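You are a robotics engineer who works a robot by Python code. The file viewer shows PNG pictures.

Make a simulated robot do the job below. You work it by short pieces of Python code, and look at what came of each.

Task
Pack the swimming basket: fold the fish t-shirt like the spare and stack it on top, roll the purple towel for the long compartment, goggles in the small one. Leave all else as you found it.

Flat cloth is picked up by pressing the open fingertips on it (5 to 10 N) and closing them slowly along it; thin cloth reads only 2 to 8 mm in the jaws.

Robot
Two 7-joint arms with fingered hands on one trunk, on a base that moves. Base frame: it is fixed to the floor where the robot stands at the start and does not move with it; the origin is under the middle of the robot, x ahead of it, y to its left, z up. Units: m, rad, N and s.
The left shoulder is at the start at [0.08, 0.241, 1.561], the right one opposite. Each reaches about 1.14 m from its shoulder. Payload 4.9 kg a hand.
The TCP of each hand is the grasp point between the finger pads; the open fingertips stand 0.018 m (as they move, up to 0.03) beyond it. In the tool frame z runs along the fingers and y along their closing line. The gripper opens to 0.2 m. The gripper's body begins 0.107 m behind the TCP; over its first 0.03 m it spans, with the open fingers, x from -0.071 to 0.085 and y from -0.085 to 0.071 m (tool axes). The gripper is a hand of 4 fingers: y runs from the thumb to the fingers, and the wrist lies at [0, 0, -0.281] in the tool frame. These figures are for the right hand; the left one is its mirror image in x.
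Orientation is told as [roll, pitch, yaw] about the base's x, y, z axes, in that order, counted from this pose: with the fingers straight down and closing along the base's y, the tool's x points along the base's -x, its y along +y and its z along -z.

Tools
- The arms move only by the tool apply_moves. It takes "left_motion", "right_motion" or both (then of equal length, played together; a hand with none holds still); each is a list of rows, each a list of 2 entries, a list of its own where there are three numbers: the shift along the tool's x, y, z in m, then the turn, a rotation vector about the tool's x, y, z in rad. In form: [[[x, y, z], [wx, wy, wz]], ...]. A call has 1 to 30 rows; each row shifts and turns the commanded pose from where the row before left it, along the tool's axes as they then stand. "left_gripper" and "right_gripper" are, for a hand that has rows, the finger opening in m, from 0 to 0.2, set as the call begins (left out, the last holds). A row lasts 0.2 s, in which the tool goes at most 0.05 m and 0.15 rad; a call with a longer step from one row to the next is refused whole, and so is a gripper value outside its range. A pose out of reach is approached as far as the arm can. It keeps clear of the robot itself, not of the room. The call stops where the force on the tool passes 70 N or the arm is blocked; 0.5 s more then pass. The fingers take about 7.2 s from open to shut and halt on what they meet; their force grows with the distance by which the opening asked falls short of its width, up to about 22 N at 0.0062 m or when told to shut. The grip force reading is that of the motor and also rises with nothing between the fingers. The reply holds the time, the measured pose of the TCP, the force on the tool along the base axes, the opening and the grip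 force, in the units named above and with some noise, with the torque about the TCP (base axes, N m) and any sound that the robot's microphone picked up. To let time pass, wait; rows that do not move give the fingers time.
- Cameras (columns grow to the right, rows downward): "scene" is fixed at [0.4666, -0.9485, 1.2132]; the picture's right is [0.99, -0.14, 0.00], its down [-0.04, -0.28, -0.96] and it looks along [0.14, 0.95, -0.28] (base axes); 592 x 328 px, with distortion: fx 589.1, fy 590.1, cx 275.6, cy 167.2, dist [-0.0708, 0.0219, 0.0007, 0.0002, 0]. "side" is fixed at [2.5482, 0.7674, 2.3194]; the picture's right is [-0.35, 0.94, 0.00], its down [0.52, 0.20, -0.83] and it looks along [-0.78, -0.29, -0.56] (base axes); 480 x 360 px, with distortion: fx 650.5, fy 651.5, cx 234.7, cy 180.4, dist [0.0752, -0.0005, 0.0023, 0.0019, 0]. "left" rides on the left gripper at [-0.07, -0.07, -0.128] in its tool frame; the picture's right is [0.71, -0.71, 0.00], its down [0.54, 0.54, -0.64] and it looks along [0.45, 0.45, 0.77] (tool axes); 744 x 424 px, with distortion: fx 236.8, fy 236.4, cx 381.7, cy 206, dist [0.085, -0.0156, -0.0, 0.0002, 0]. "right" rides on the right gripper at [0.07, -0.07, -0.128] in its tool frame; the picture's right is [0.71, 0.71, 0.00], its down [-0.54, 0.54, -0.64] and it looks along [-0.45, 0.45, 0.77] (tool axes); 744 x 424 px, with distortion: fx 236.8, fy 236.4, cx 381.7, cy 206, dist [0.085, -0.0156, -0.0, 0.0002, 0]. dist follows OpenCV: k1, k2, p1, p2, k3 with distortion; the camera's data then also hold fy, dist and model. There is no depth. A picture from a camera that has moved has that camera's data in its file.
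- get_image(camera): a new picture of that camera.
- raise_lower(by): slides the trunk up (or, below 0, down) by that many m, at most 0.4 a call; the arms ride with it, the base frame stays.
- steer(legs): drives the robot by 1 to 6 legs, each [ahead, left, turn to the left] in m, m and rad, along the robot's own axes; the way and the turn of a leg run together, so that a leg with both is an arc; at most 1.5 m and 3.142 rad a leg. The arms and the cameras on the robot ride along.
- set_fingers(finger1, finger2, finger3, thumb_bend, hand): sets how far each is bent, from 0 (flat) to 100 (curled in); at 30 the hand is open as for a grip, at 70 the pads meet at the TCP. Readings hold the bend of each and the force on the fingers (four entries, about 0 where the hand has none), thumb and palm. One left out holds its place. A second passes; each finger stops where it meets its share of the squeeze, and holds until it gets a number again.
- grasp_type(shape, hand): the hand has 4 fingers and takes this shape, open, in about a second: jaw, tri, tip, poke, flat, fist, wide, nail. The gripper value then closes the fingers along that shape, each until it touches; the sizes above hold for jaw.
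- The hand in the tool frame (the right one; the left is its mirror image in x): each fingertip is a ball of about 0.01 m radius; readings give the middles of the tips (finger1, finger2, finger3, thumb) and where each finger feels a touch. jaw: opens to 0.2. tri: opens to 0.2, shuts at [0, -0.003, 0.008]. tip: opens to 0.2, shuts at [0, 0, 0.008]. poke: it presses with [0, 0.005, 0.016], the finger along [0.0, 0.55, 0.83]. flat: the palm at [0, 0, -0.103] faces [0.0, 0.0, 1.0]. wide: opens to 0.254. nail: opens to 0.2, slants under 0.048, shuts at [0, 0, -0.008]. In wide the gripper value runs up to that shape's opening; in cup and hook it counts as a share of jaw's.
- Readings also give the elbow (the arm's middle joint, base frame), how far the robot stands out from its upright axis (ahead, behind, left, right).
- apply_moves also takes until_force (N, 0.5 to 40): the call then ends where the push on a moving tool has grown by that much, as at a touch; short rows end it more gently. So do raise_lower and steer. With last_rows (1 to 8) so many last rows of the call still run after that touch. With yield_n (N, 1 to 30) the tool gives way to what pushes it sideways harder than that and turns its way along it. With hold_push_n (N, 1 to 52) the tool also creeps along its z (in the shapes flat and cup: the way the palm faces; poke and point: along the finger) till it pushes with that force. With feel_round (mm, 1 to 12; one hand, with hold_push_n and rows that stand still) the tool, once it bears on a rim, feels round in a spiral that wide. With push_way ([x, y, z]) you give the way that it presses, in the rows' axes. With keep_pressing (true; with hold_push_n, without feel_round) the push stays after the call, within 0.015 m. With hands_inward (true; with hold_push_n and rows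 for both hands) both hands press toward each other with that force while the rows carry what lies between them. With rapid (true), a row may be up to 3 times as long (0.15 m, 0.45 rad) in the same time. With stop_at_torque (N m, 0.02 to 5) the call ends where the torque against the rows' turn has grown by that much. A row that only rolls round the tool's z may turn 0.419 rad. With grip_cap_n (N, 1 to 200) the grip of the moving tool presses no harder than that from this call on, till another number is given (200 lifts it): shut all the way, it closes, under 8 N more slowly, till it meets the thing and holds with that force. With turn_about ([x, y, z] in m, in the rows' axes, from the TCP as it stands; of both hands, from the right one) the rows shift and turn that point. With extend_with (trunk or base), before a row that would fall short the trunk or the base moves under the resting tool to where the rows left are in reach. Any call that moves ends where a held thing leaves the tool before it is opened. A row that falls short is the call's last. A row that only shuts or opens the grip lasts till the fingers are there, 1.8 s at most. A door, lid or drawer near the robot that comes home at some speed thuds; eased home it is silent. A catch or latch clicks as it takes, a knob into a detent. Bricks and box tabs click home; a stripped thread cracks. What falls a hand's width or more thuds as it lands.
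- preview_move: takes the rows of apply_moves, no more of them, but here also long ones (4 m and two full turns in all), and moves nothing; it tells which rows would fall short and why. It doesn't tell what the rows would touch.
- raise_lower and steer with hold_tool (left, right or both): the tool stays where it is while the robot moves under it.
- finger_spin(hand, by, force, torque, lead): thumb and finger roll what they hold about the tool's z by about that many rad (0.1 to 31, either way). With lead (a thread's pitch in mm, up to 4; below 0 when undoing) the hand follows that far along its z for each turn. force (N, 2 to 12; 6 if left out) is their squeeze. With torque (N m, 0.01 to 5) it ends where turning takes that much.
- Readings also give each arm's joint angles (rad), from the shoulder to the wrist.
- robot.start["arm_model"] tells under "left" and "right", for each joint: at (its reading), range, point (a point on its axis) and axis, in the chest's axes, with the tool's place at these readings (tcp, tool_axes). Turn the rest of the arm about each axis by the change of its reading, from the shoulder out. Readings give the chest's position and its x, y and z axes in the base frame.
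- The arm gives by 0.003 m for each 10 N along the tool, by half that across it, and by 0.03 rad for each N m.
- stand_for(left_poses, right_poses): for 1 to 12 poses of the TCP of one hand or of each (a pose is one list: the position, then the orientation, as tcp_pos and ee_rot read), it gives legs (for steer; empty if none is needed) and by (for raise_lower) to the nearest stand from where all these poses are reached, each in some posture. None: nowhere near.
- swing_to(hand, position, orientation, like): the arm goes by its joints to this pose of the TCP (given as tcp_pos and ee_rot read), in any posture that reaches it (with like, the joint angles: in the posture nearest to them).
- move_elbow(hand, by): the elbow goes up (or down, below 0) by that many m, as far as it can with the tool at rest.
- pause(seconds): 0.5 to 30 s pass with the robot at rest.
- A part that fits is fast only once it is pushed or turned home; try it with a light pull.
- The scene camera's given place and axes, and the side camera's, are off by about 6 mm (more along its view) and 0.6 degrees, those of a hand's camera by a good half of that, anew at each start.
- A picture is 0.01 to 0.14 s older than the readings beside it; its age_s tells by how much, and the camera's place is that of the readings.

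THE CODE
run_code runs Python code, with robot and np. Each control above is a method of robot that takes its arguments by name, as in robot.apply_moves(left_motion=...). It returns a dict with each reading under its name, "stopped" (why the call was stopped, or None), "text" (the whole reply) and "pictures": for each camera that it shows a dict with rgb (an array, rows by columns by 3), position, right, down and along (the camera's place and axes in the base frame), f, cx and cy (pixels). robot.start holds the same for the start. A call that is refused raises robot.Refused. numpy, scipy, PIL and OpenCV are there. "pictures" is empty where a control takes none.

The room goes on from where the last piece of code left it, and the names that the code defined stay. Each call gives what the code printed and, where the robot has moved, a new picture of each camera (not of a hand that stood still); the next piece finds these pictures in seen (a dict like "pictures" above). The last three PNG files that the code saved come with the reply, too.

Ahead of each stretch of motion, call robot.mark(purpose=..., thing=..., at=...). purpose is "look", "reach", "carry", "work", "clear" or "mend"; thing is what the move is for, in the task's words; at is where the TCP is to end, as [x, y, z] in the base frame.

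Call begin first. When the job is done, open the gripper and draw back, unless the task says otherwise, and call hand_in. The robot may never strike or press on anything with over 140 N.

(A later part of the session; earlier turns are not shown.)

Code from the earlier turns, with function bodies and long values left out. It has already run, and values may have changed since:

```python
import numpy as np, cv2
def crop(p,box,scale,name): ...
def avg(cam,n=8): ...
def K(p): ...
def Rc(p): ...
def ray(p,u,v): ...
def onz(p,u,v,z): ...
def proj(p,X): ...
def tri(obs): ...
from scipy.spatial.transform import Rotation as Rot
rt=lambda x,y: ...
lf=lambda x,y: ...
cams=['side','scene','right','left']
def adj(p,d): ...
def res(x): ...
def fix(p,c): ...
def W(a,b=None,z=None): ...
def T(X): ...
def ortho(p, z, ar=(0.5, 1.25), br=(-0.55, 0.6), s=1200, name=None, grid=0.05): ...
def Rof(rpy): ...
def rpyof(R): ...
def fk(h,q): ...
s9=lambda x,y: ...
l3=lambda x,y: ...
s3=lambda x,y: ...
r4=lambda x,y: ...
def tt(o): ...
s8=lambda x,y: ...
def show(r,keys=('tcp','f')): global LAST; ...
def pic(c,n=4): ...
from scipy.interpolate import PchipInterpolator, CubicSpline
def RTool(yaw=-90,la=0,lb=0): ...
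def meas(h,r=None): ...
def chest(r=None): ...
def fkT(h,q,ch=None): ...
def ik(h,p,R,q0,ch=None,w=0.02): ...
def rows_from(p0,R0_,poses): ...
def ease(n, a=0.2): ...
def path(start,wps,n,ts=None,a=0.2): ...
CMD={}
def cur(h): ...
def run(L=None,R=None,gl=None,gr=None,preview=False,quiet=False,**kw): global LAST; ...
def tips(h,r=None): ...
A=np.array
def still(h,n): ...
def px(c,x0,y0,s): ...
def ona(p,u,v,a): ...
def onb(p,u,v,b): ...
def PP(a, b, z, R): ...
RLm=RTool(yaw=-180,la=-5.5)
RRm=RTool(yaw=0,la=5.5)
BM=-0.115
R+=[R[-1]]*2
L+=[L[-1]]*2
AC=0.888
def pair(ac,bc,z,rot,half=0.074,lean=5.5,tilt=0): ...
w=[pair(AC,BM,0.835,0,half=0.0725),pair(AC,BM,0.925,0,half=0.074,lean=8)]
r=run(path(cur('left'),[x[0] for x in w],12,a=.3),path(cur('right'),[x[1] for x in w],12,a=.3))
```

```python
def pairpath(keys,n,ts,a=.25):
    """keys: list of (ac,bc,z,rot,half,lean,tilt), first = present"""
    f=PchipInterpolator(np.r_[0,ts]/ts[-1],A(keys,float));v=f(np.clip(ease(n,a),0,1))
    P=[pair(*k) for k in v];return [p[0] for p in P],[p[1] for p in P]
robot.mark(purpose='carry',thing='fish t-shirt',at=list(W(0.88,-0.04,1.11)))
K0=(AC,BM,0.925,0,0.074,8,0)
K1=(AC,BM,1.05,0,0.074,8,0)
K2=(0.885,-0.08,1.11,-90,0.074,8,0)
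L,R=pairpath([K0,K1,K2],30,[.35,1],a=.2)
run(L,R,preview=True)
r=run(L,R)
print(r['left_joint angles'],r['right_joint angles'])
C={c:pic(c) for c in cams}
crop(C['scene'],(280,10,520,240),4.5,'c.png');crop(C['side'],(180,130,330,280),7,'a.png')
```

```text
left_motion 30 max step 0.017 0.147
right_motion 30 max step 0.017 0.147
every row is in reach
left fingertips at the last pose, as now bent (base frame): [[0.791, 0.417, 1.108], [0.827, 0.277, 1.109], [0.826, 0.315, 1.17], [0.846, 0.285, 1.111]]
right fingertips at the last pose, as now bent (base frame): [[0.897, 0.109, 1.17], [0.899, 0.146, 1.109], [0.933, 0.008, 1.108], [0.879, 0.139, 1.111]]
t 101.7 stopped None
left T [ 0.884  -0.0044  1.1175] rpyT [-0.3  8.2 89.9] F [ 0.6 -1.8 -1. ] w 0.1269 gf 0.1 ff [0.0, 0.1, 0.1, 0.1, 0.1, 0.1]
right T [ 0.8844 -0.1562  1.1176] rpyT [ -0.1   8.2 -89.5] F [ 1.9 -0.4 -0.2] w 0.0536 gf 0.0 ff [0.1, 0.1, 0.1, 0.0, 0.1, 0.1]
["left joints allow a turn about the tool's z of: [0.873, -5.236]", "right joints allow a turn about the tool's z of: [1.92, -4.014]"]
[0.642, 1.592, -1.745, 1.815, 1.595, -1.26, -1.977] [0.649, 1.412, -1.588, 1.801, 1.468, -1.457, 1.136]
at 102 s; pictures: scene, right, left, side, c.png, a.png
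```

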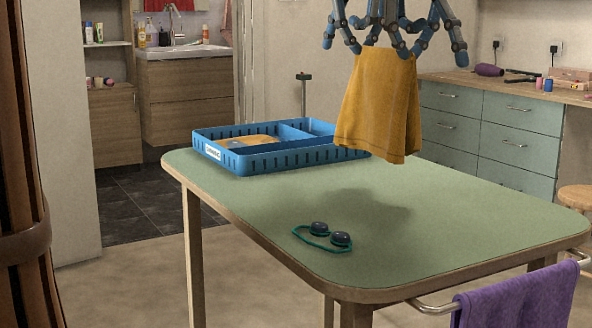

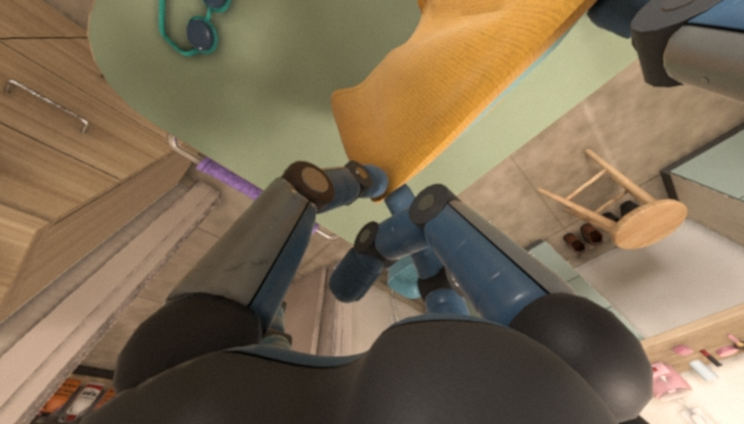

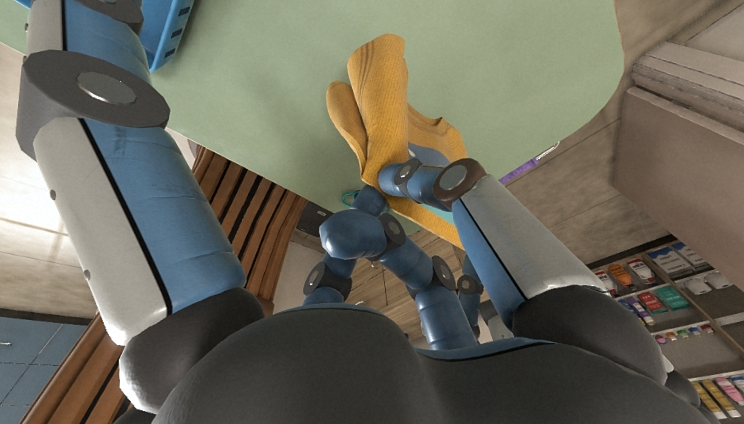

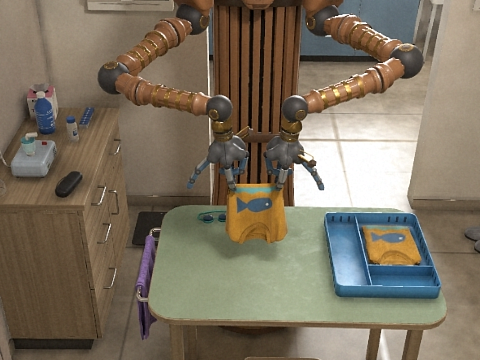

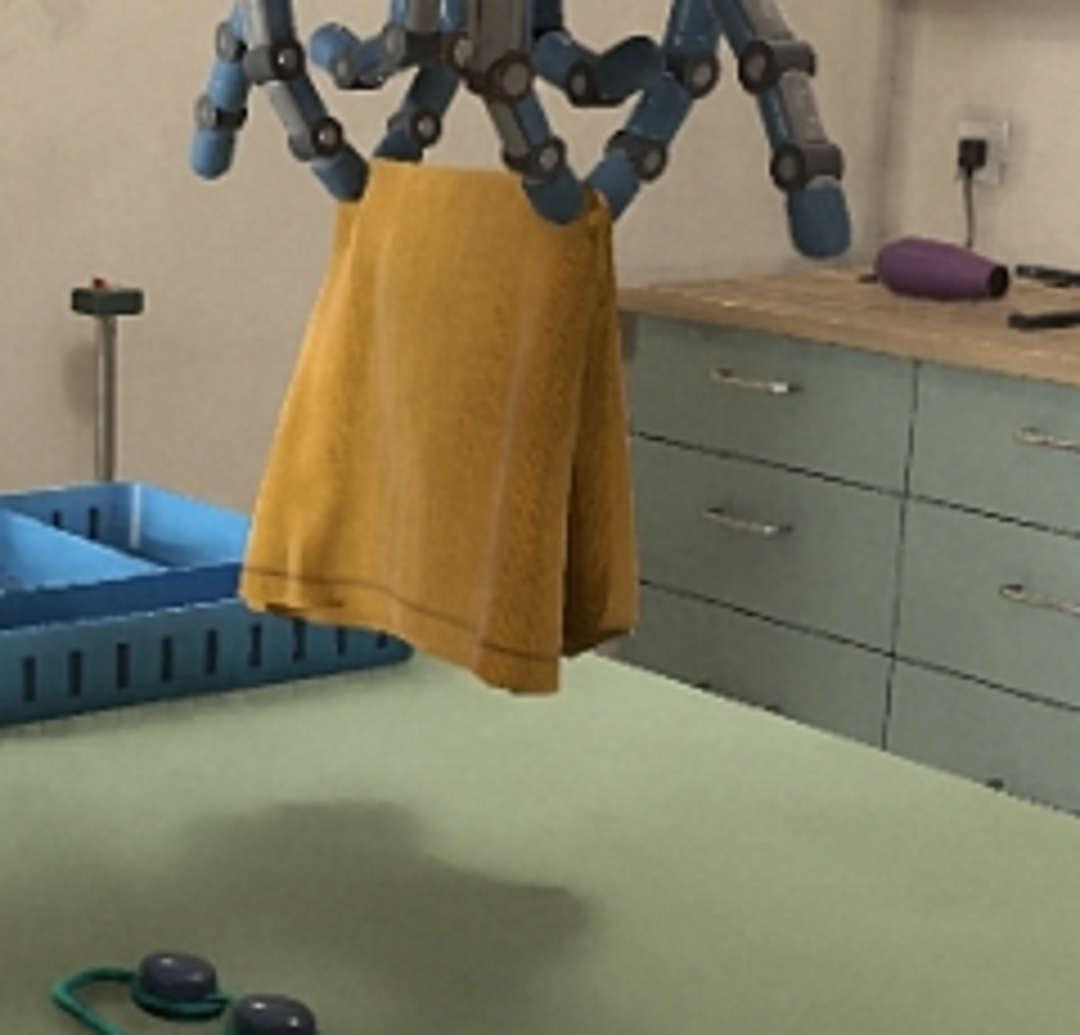

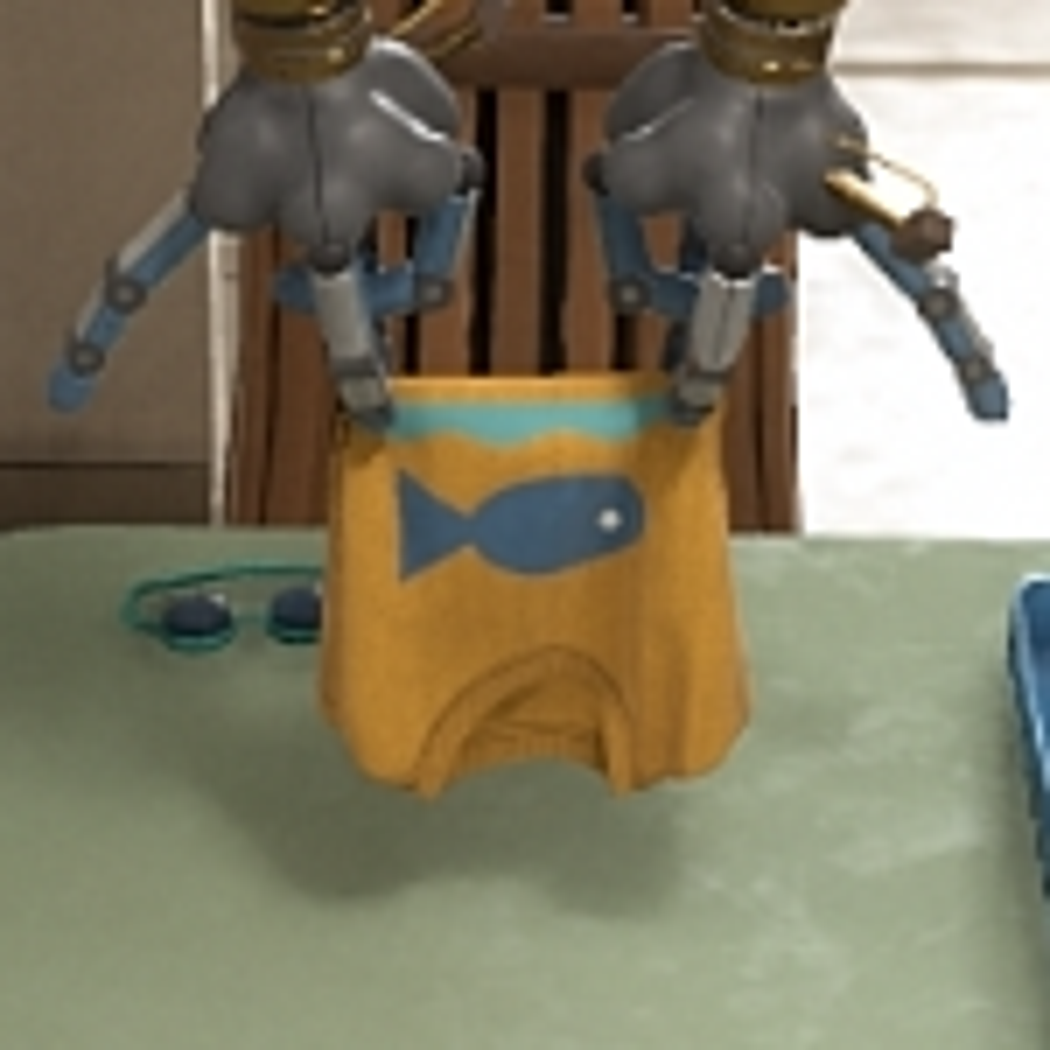

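```python
sd=px('side',180,130,7);sc=px('scene',280,10,4.5)
print('hem right corner',tt([sd(320,700),sc(557,692)]))
print('hem left corner',tt([sd(750,705),sc(241,597)]))
print('shoulder right',tt([sd(365,778),sc(637,630)]))
print('collar tip left',tt([sd(617,797),(C['left'],441,118)]))
print('collar tip right?',ona(*sd(425,800),0.915))
print('shoulder left',tt([sd(715,772),(C['left'],404,38)]))
print('hem right corner',tt([(C['right'],333,93),sc(557,692)]))
print('hem left corner',tt([(C['left'],330,88),sc(241,597)]))
for n,a in [('crest',(540,377)),('wave',(540,402))]: print(n,ona(*sd(*a),0.888))
crop(C['left'],(280,10,520,260),4.5,'a.png');crop(C['right'],(300,0,620,220),4,'b.png')
ortho(C['side'],0.825,ar=(0.6,1.1),br=(0.15,0.6),s=2200,name='c.png',grid=0.02);
```

```text
hem right corner (array([ 0.8611, -0.1845,  0.9017]), [array([-0.6,  0.7]), array([-1.2, -1. ])])
hem left corner (array([0.845 , 0.0347, 0.8957]), [array([ 0.3, -0.6]), array([0.7, 0.8])])
shoulder right (array([ 0.9316, -0.1578,  0.9127]), [array([-0., -0.]), array([-0.,  0.])])
collar tip left (array([ 0.9447, -0.0605,  0.9415]), [array([-7.2, -6.5]), array([ -5.1, -28.3])])
collar tip right? [ 0.915  -0.1289  0.8858]
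shoulder left (array([0.9511, 0.0073, 0.9372]), [array([-1. , -0.4]), array([-1.5, -3.7])])
hem right corner (array([ 0.8481, -0.1773,  0.8979]), [array([ 2.9, 14. ]), array([-8.9,  0.9])])
hem left corner (array([0.8434, 0.0263, 0.8986]), [array([-3.7,  1. ]), array([2.2, 0.4])])
crest [ 0.888  -0.0762  1.1197]
wave [ 0.888  -0.076   1.1055]
at 102 s; pictures: a.png, b.png, c.png
```

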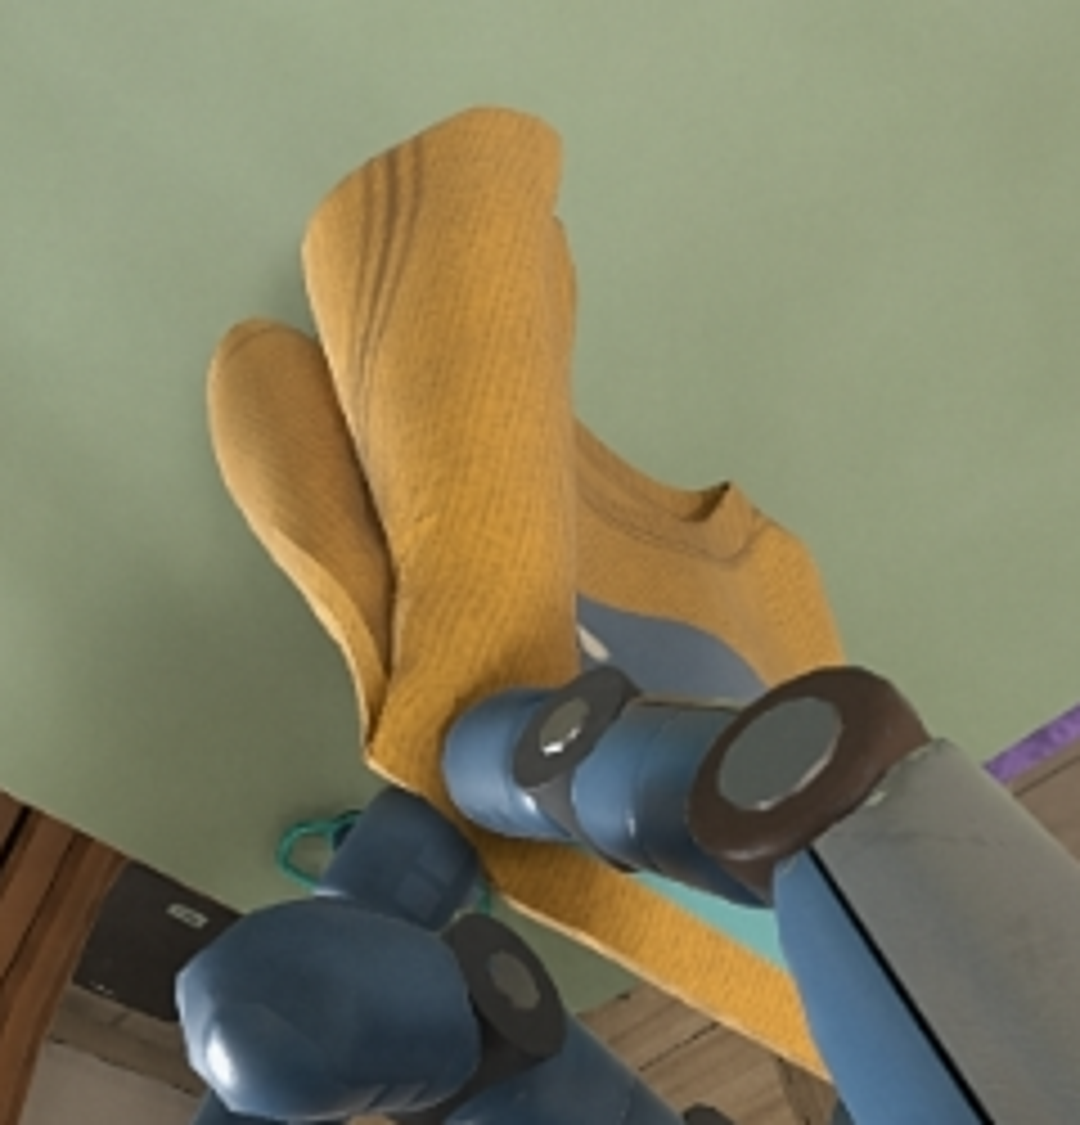

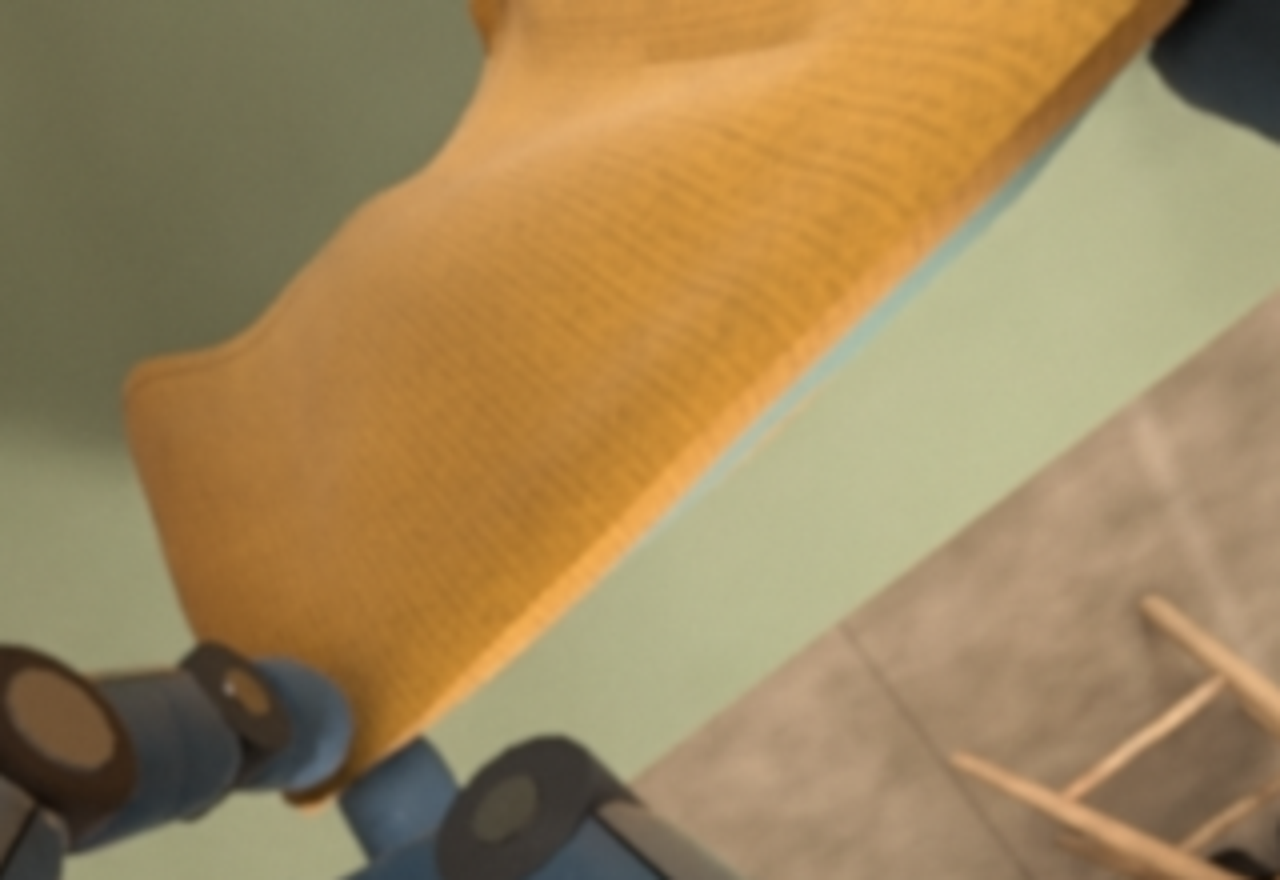

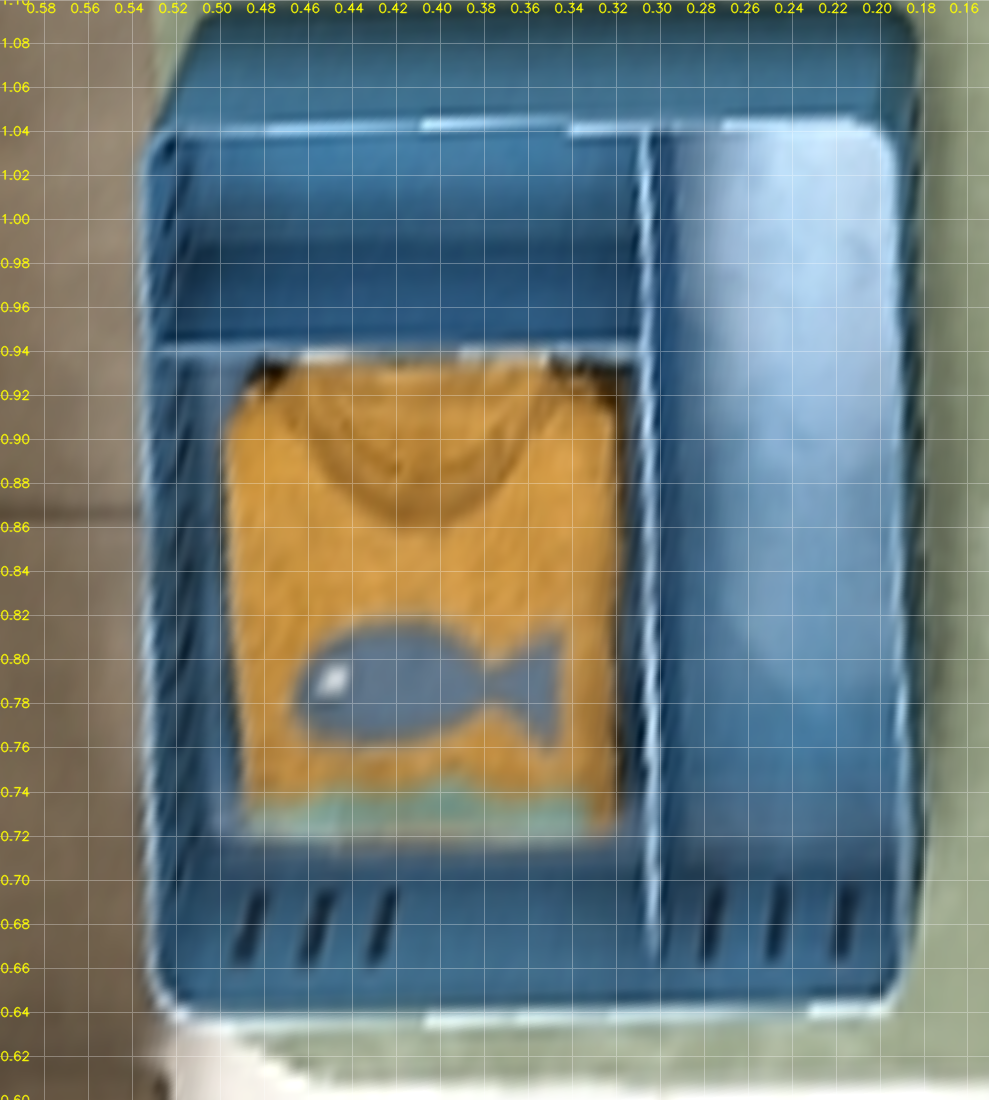

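```python
print('slippers',T(onz(C['side'],466,240,0.02)),'door posts',T(onz(C['side'],410,205,0.0)),T(onz(C['side'],210,205,0.0)))
robot.mark(purpose='carry',thing='fish t-shirt',at=list(W(0.91,0.48,1.10)))
r=show(robot.steer(legs=[[0.0,0.33,0.0]]));CMD.clear()
print(T([*r['robot x, y, heading'][:2],0]),np.degrees(r['robot x, y, heading'][2]))
m=(meas('left')[0]+meas('right')[0])/2
K0=(m[0],m[1],m[2]-0.008,-90,0.074,8,0);K1=(0.915,0.402,1.10,-90,0.074,20,0)
L,R=pairpath([K0,K1],12,[1],a=.35)
run(L,R,preview=True)
r=run(L,R)
C={c:pic(c) for c in cams}
crop(C['scene'],(180,20,400,200),5,'c.png');crop(C['side'],(310,140,460,310),7,'a.png')
```

```text
slippers [-0.2076  1.1009  0.02  ] door posts [-0.556   0.8697  0.    ] [-0.5253 -0.3338  0.    ]
t 104.3 stopped None
left T [0.8857 0.3236 1.1177] rpyT [-0.4  8.1 89.9] F [ 0.8 -0.9 -1.3] w 0.1269 gf 0.1 ff [0.0, 0.0, 0.0, 0.0, 0.0, 0.0]
right T [0.886  0.172  1.1173] rpyT [  0.3   8.2 -90. ] F [-1.   1.1  1.1] w 0.0536 gf 0.0 ff [0.1, 0.1, 0.0, 0.0, 0.0, 0.1]
[0.2157 0.2526 0.    ] 18.67842412126484
left_motion 12 max step 0.02 0.027
right_motion 12 max step 0.02 0.027
every row is in reach
left fingertips at the last pose, as now bent (base frame): [[0.664, 0.881, 1.068], [0.698, 0.744, 1.099], [0.694, 0.794, 1.152], [0.717, 0.753, 1.101]]
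right fingertips at the last pose, as now bent (base frame): [[0.772, 0.566, 1.153], [0.769, 0.617, 1.1], [0.802, 0.479, 1.069], [0.75, 0.607, 1.101]]
t 107.8 stopped None
left T [0.9144 0.4807 1.107 ] rpyT [ 0.1 19.8 90. ] F [ 0.4 -1.2 -0.4] w 0.1269 gf 0.1 ff [0.0, 0.0, 0.0, 0.0, 0.1, 0.0]
right T [0.9138 0.327  1.1073] rpyT [  0.3  20.  -89.9] F [ 0.1  1.8 -1.5] w 0.0536 gf 0.2 ff [0.0, 0.0, 0.0, 0.0, 0.0, 0.1]
["left joints allow a turn about the tool's z of: [0.524, -6.109]", "right joints allow a turn about the tool's z of: [1.92, -4.014]"]
at 109 s; pictures: scene, right, left, side, c.png, a.png
```

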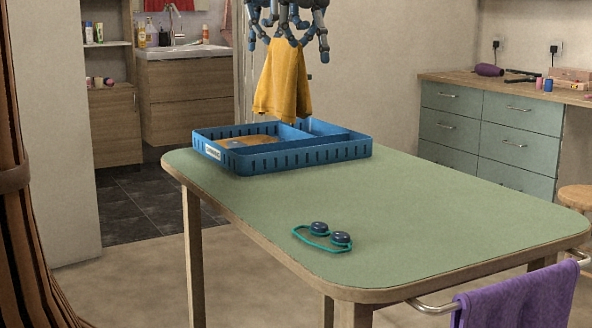

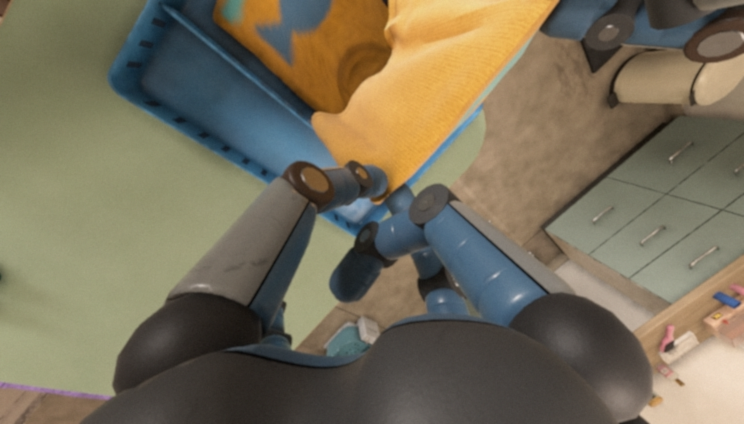

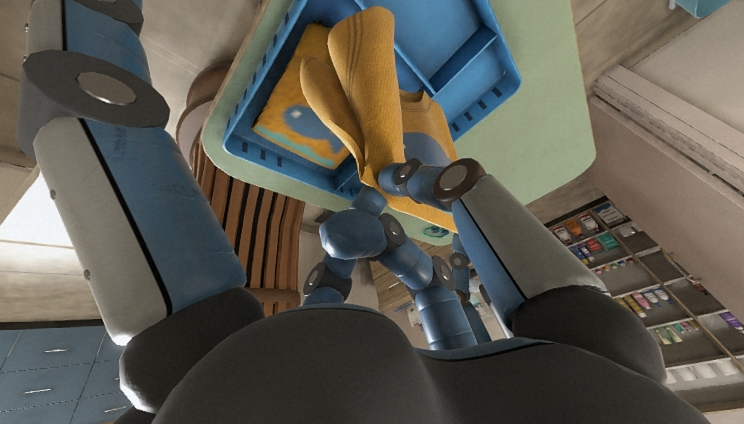

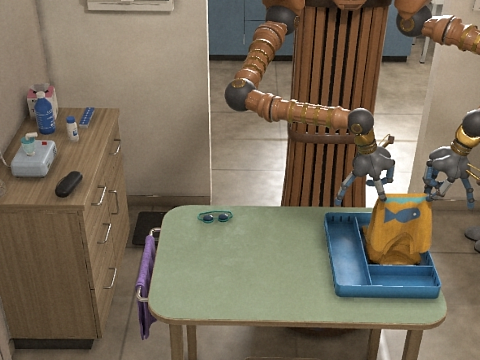

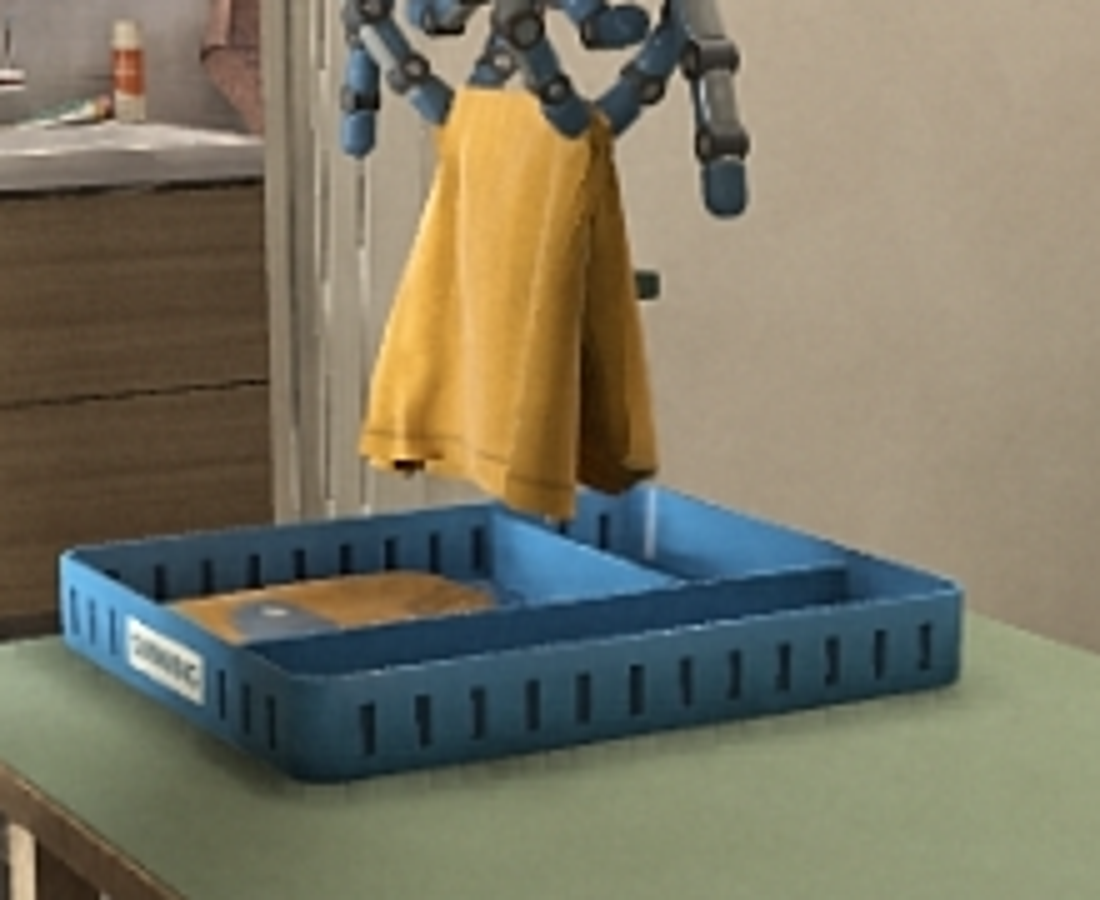

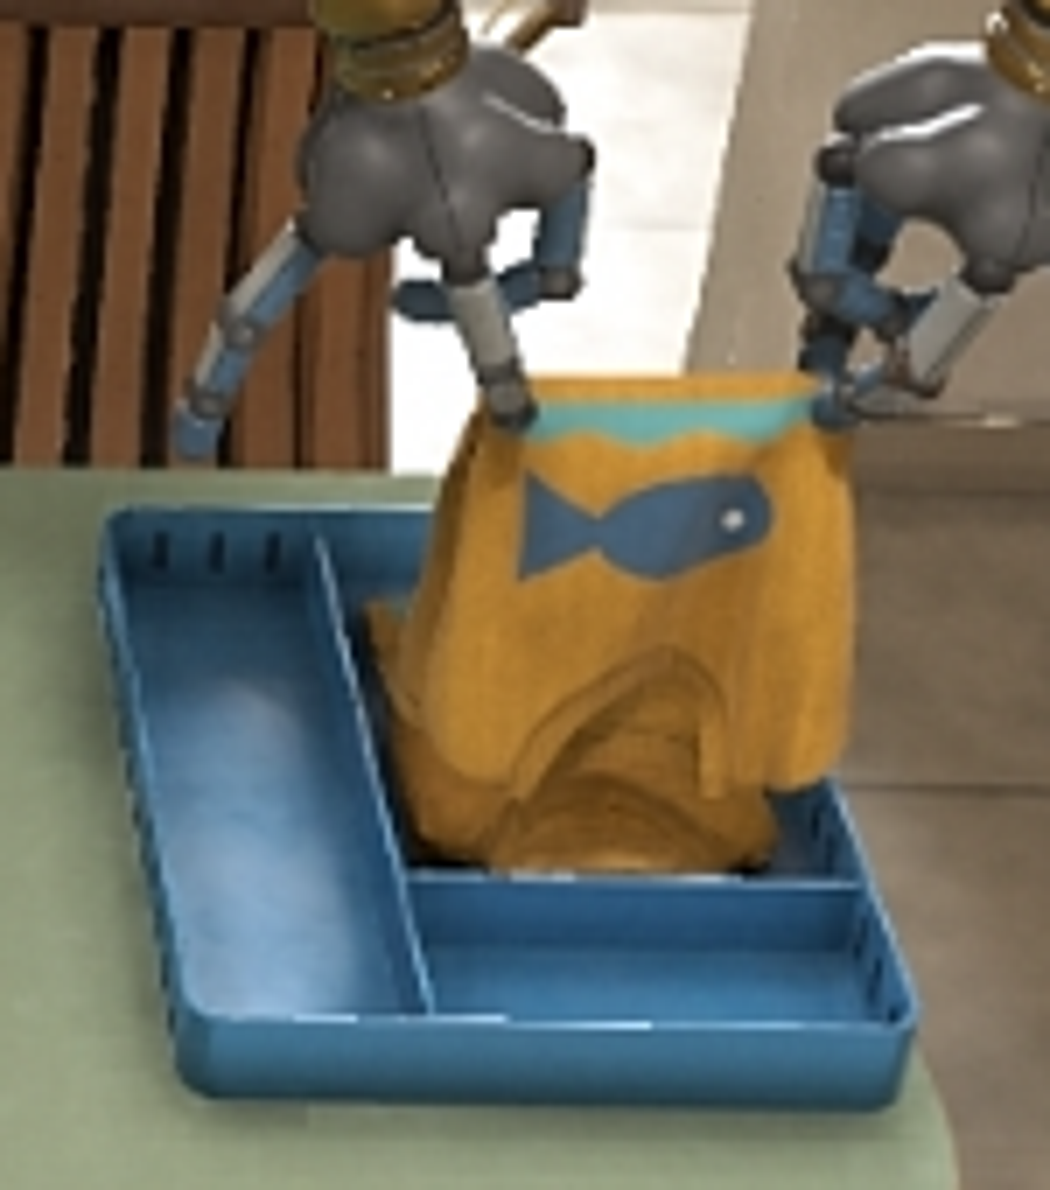

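```python
sd=px('side',310,140,7);sc=px('scene',180,20,5)
C['left']=pic('left',3)
crop(C['left'],(200,0,540,230),4,'a.png');crop(C['right'],(100,0,520,250),3,'b.png')
print('spare eye',tt([(C['left'],297,114),sc(275,612)]))
print('hem right',tt([(C['right'],313,114),sc(572,518)]))
print('hem left',tt([(C['left'],303,60),sc(360,452)]))
print('shoulder right',tt([sd(445,765),sc(657,478)]))
ortho(C['left'],0.844,ar=(0.6,1.1),br=(0.15,0.6),s=2000,name='c.png',grid=0.02);
```

```text
spare eye (array([0.7825, 0.4517, 0.8176]), [array([-0.2,  0.2]), array([0.2, 0. ])])
hem right (array([0.8775, 0.3144, 0.8859]), [array([ 6. , 13.5]), array([-6.9,  0.5])])
hem left (array([0.8749, 0.5103, 0.8906]), [array([-7.2,  3.9]), array([3.1, 0.5])])
shoulder right (array([0.9523, 0.3169, 0.9029]), [array([-0.3,  0.4]), array([-0.4, -0.5])])
at 109 s; pictures: a.png, b.png, c.png
```

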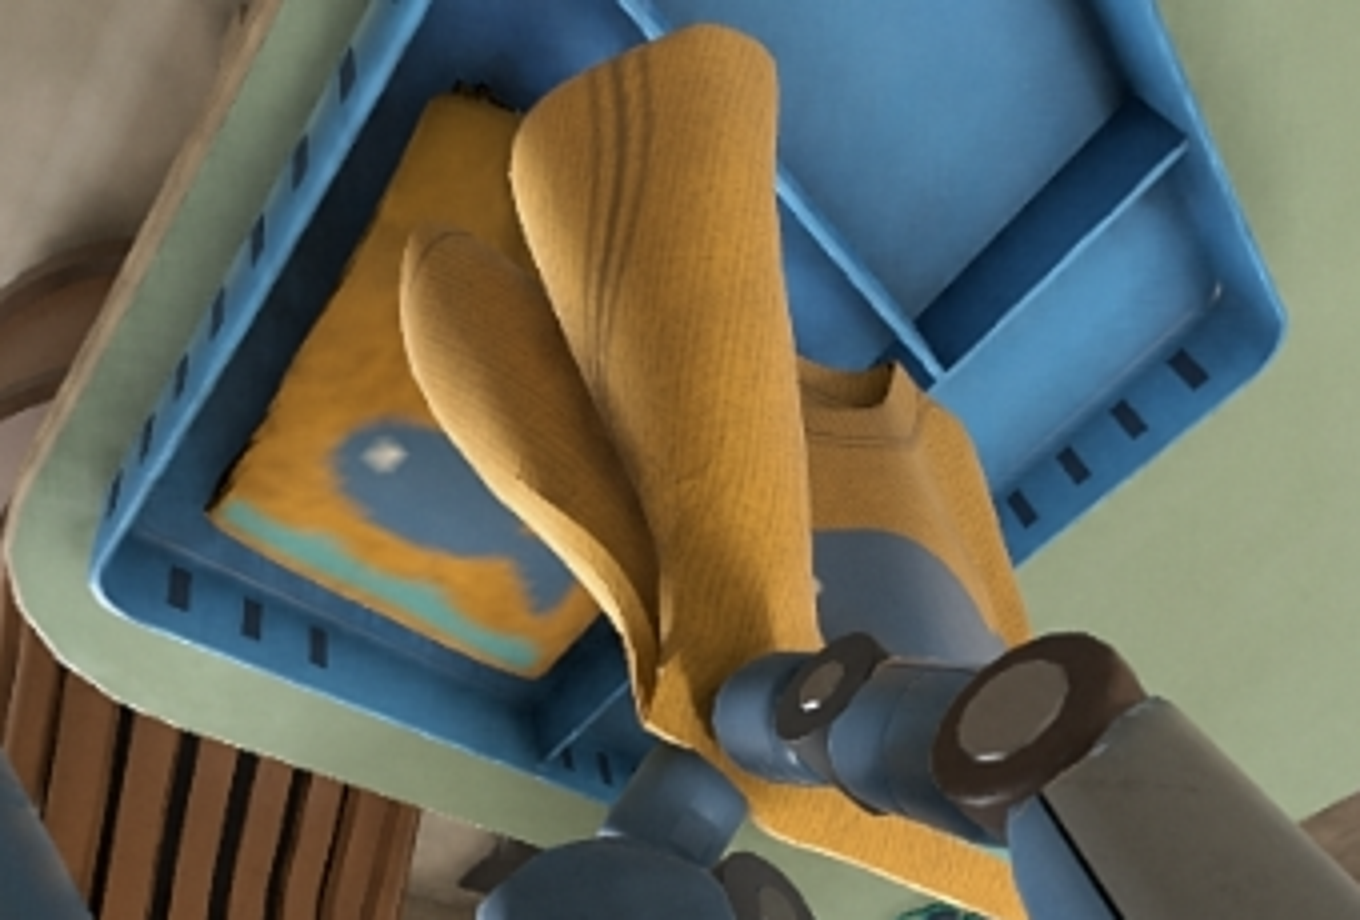

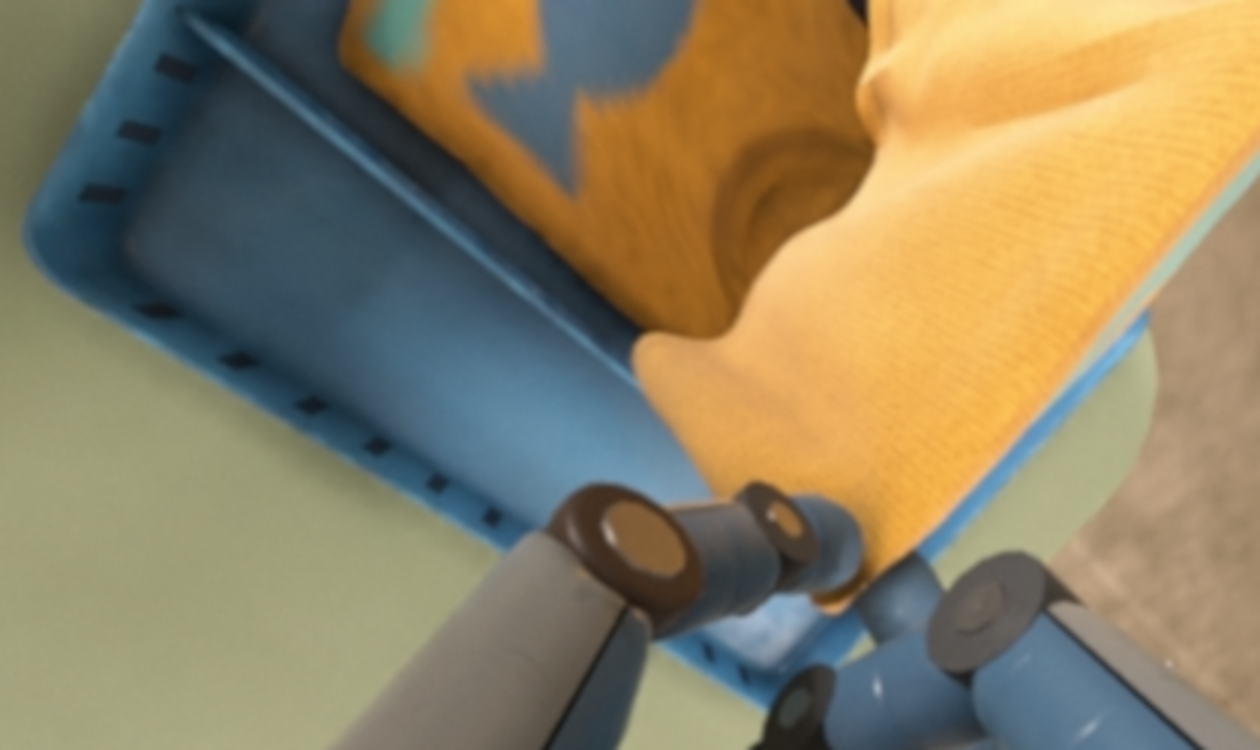

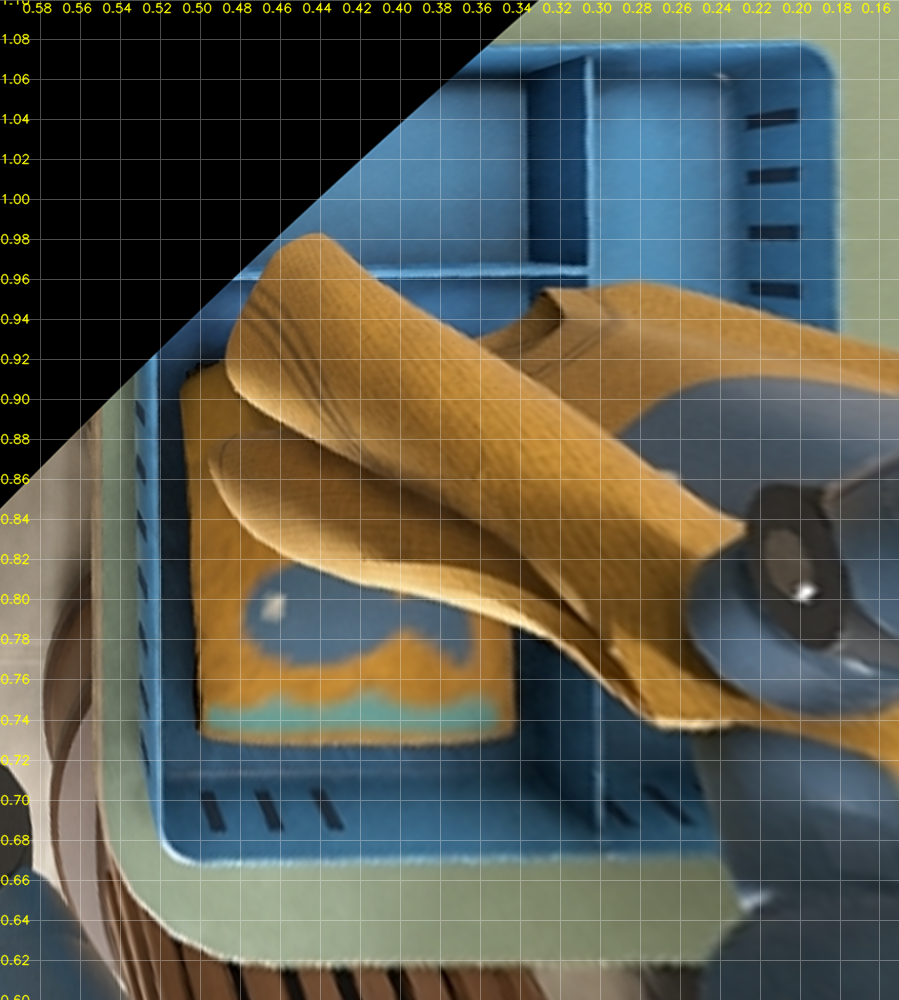

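```python
def pair2(ac,bc,z,half,ll,lr,tilt):
    return pair(ac,bc,z,-90,half,ll,tilt)[0],pair(ac,bc,z,-90,half,lr,tilt)[1]
def keypath(fn,keys,n,ts=None,a=.2,nd=3):
    Kk=A(keys,float)
    if ts is None: ts=np.cumsum(np.linalg.norm(np.diff(Kk[:,:nd],axis=0),axis=1))
    f=PchipInterpolator(np.r_[0,ts]/ts[-1],Kk);v=f(np.clip(ease(n,a),0,1))
    P=[fn(*k) for k in v];return [p[0] for p in P],[p[1] for p in P]
BC=0.406
keys=[(0.915,0.402,1.10,.074,20,20,0),(0.965,BC,1.068,.074,15,13,0),(0.968,BC,1.032,.074,12,9,0),(0.93,BC,1.016,.074,10,7,2),(0.885,BC,0.993,.074,10,6,5),(0.83,BC,0.953,.074,10,4,9)]
L,R=keypath(pair2,keys,24)
run(L,R,preview=True)
r=run(L,R)
C={c:pic(c) for c in cams}
crop(C['scene'],(170,60,390,200),5.5,'c.png');crop(C['side'],(310,160,460,310),7,'a.png');crop(C['left'],(150,0,600,260),3,'b.png')
```

```text
left_motion 24 max step 0.017 0.021
right_motion 24 max step 0.017 0.029
every row is in reach
left fingertips at the last pose, as now bent (base frame): [[0.583, 0.86, 0.946], [0.617, 0.721, 0.95], [0.607, 0.757, 1.011], [0.635, 0.728, 0.955]]
right fingertips at the last pose, as now bent (base frame): [[0.676, 0.554, 1.015], [0.687, 0.593, 0.954], [0.721, 0.452, 0.961], [0.668, 0.583, 0.953]]
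t 113.9 stopped None
left T [0.8289 0.483  0.9603] rpyT [-9.  10.  88.3] F [-0.1 -2.3 -1.4] w 0.1269 gf 0.0 ff [0.1, 0.0, 0.0, 0.0, 0.0, 0.0]
right T [0.828  0.3322 0.9607] rpyT [  9.    3.8 -89.1] F [ 0.1 -0.7 -0.9] w 0.0536 gf 0.0 ff [0.0, 0.0, 0.1, 0.0, 0.0, 0.1]
["left joints allow a turn about the tool's z of: [1.222, -5.934]", "right joints allow a turn about the tool's z of: [2.269, -4.712]"]
at 114 s; pictures: scene, right, left, side, c.png, a.png, b.png
```

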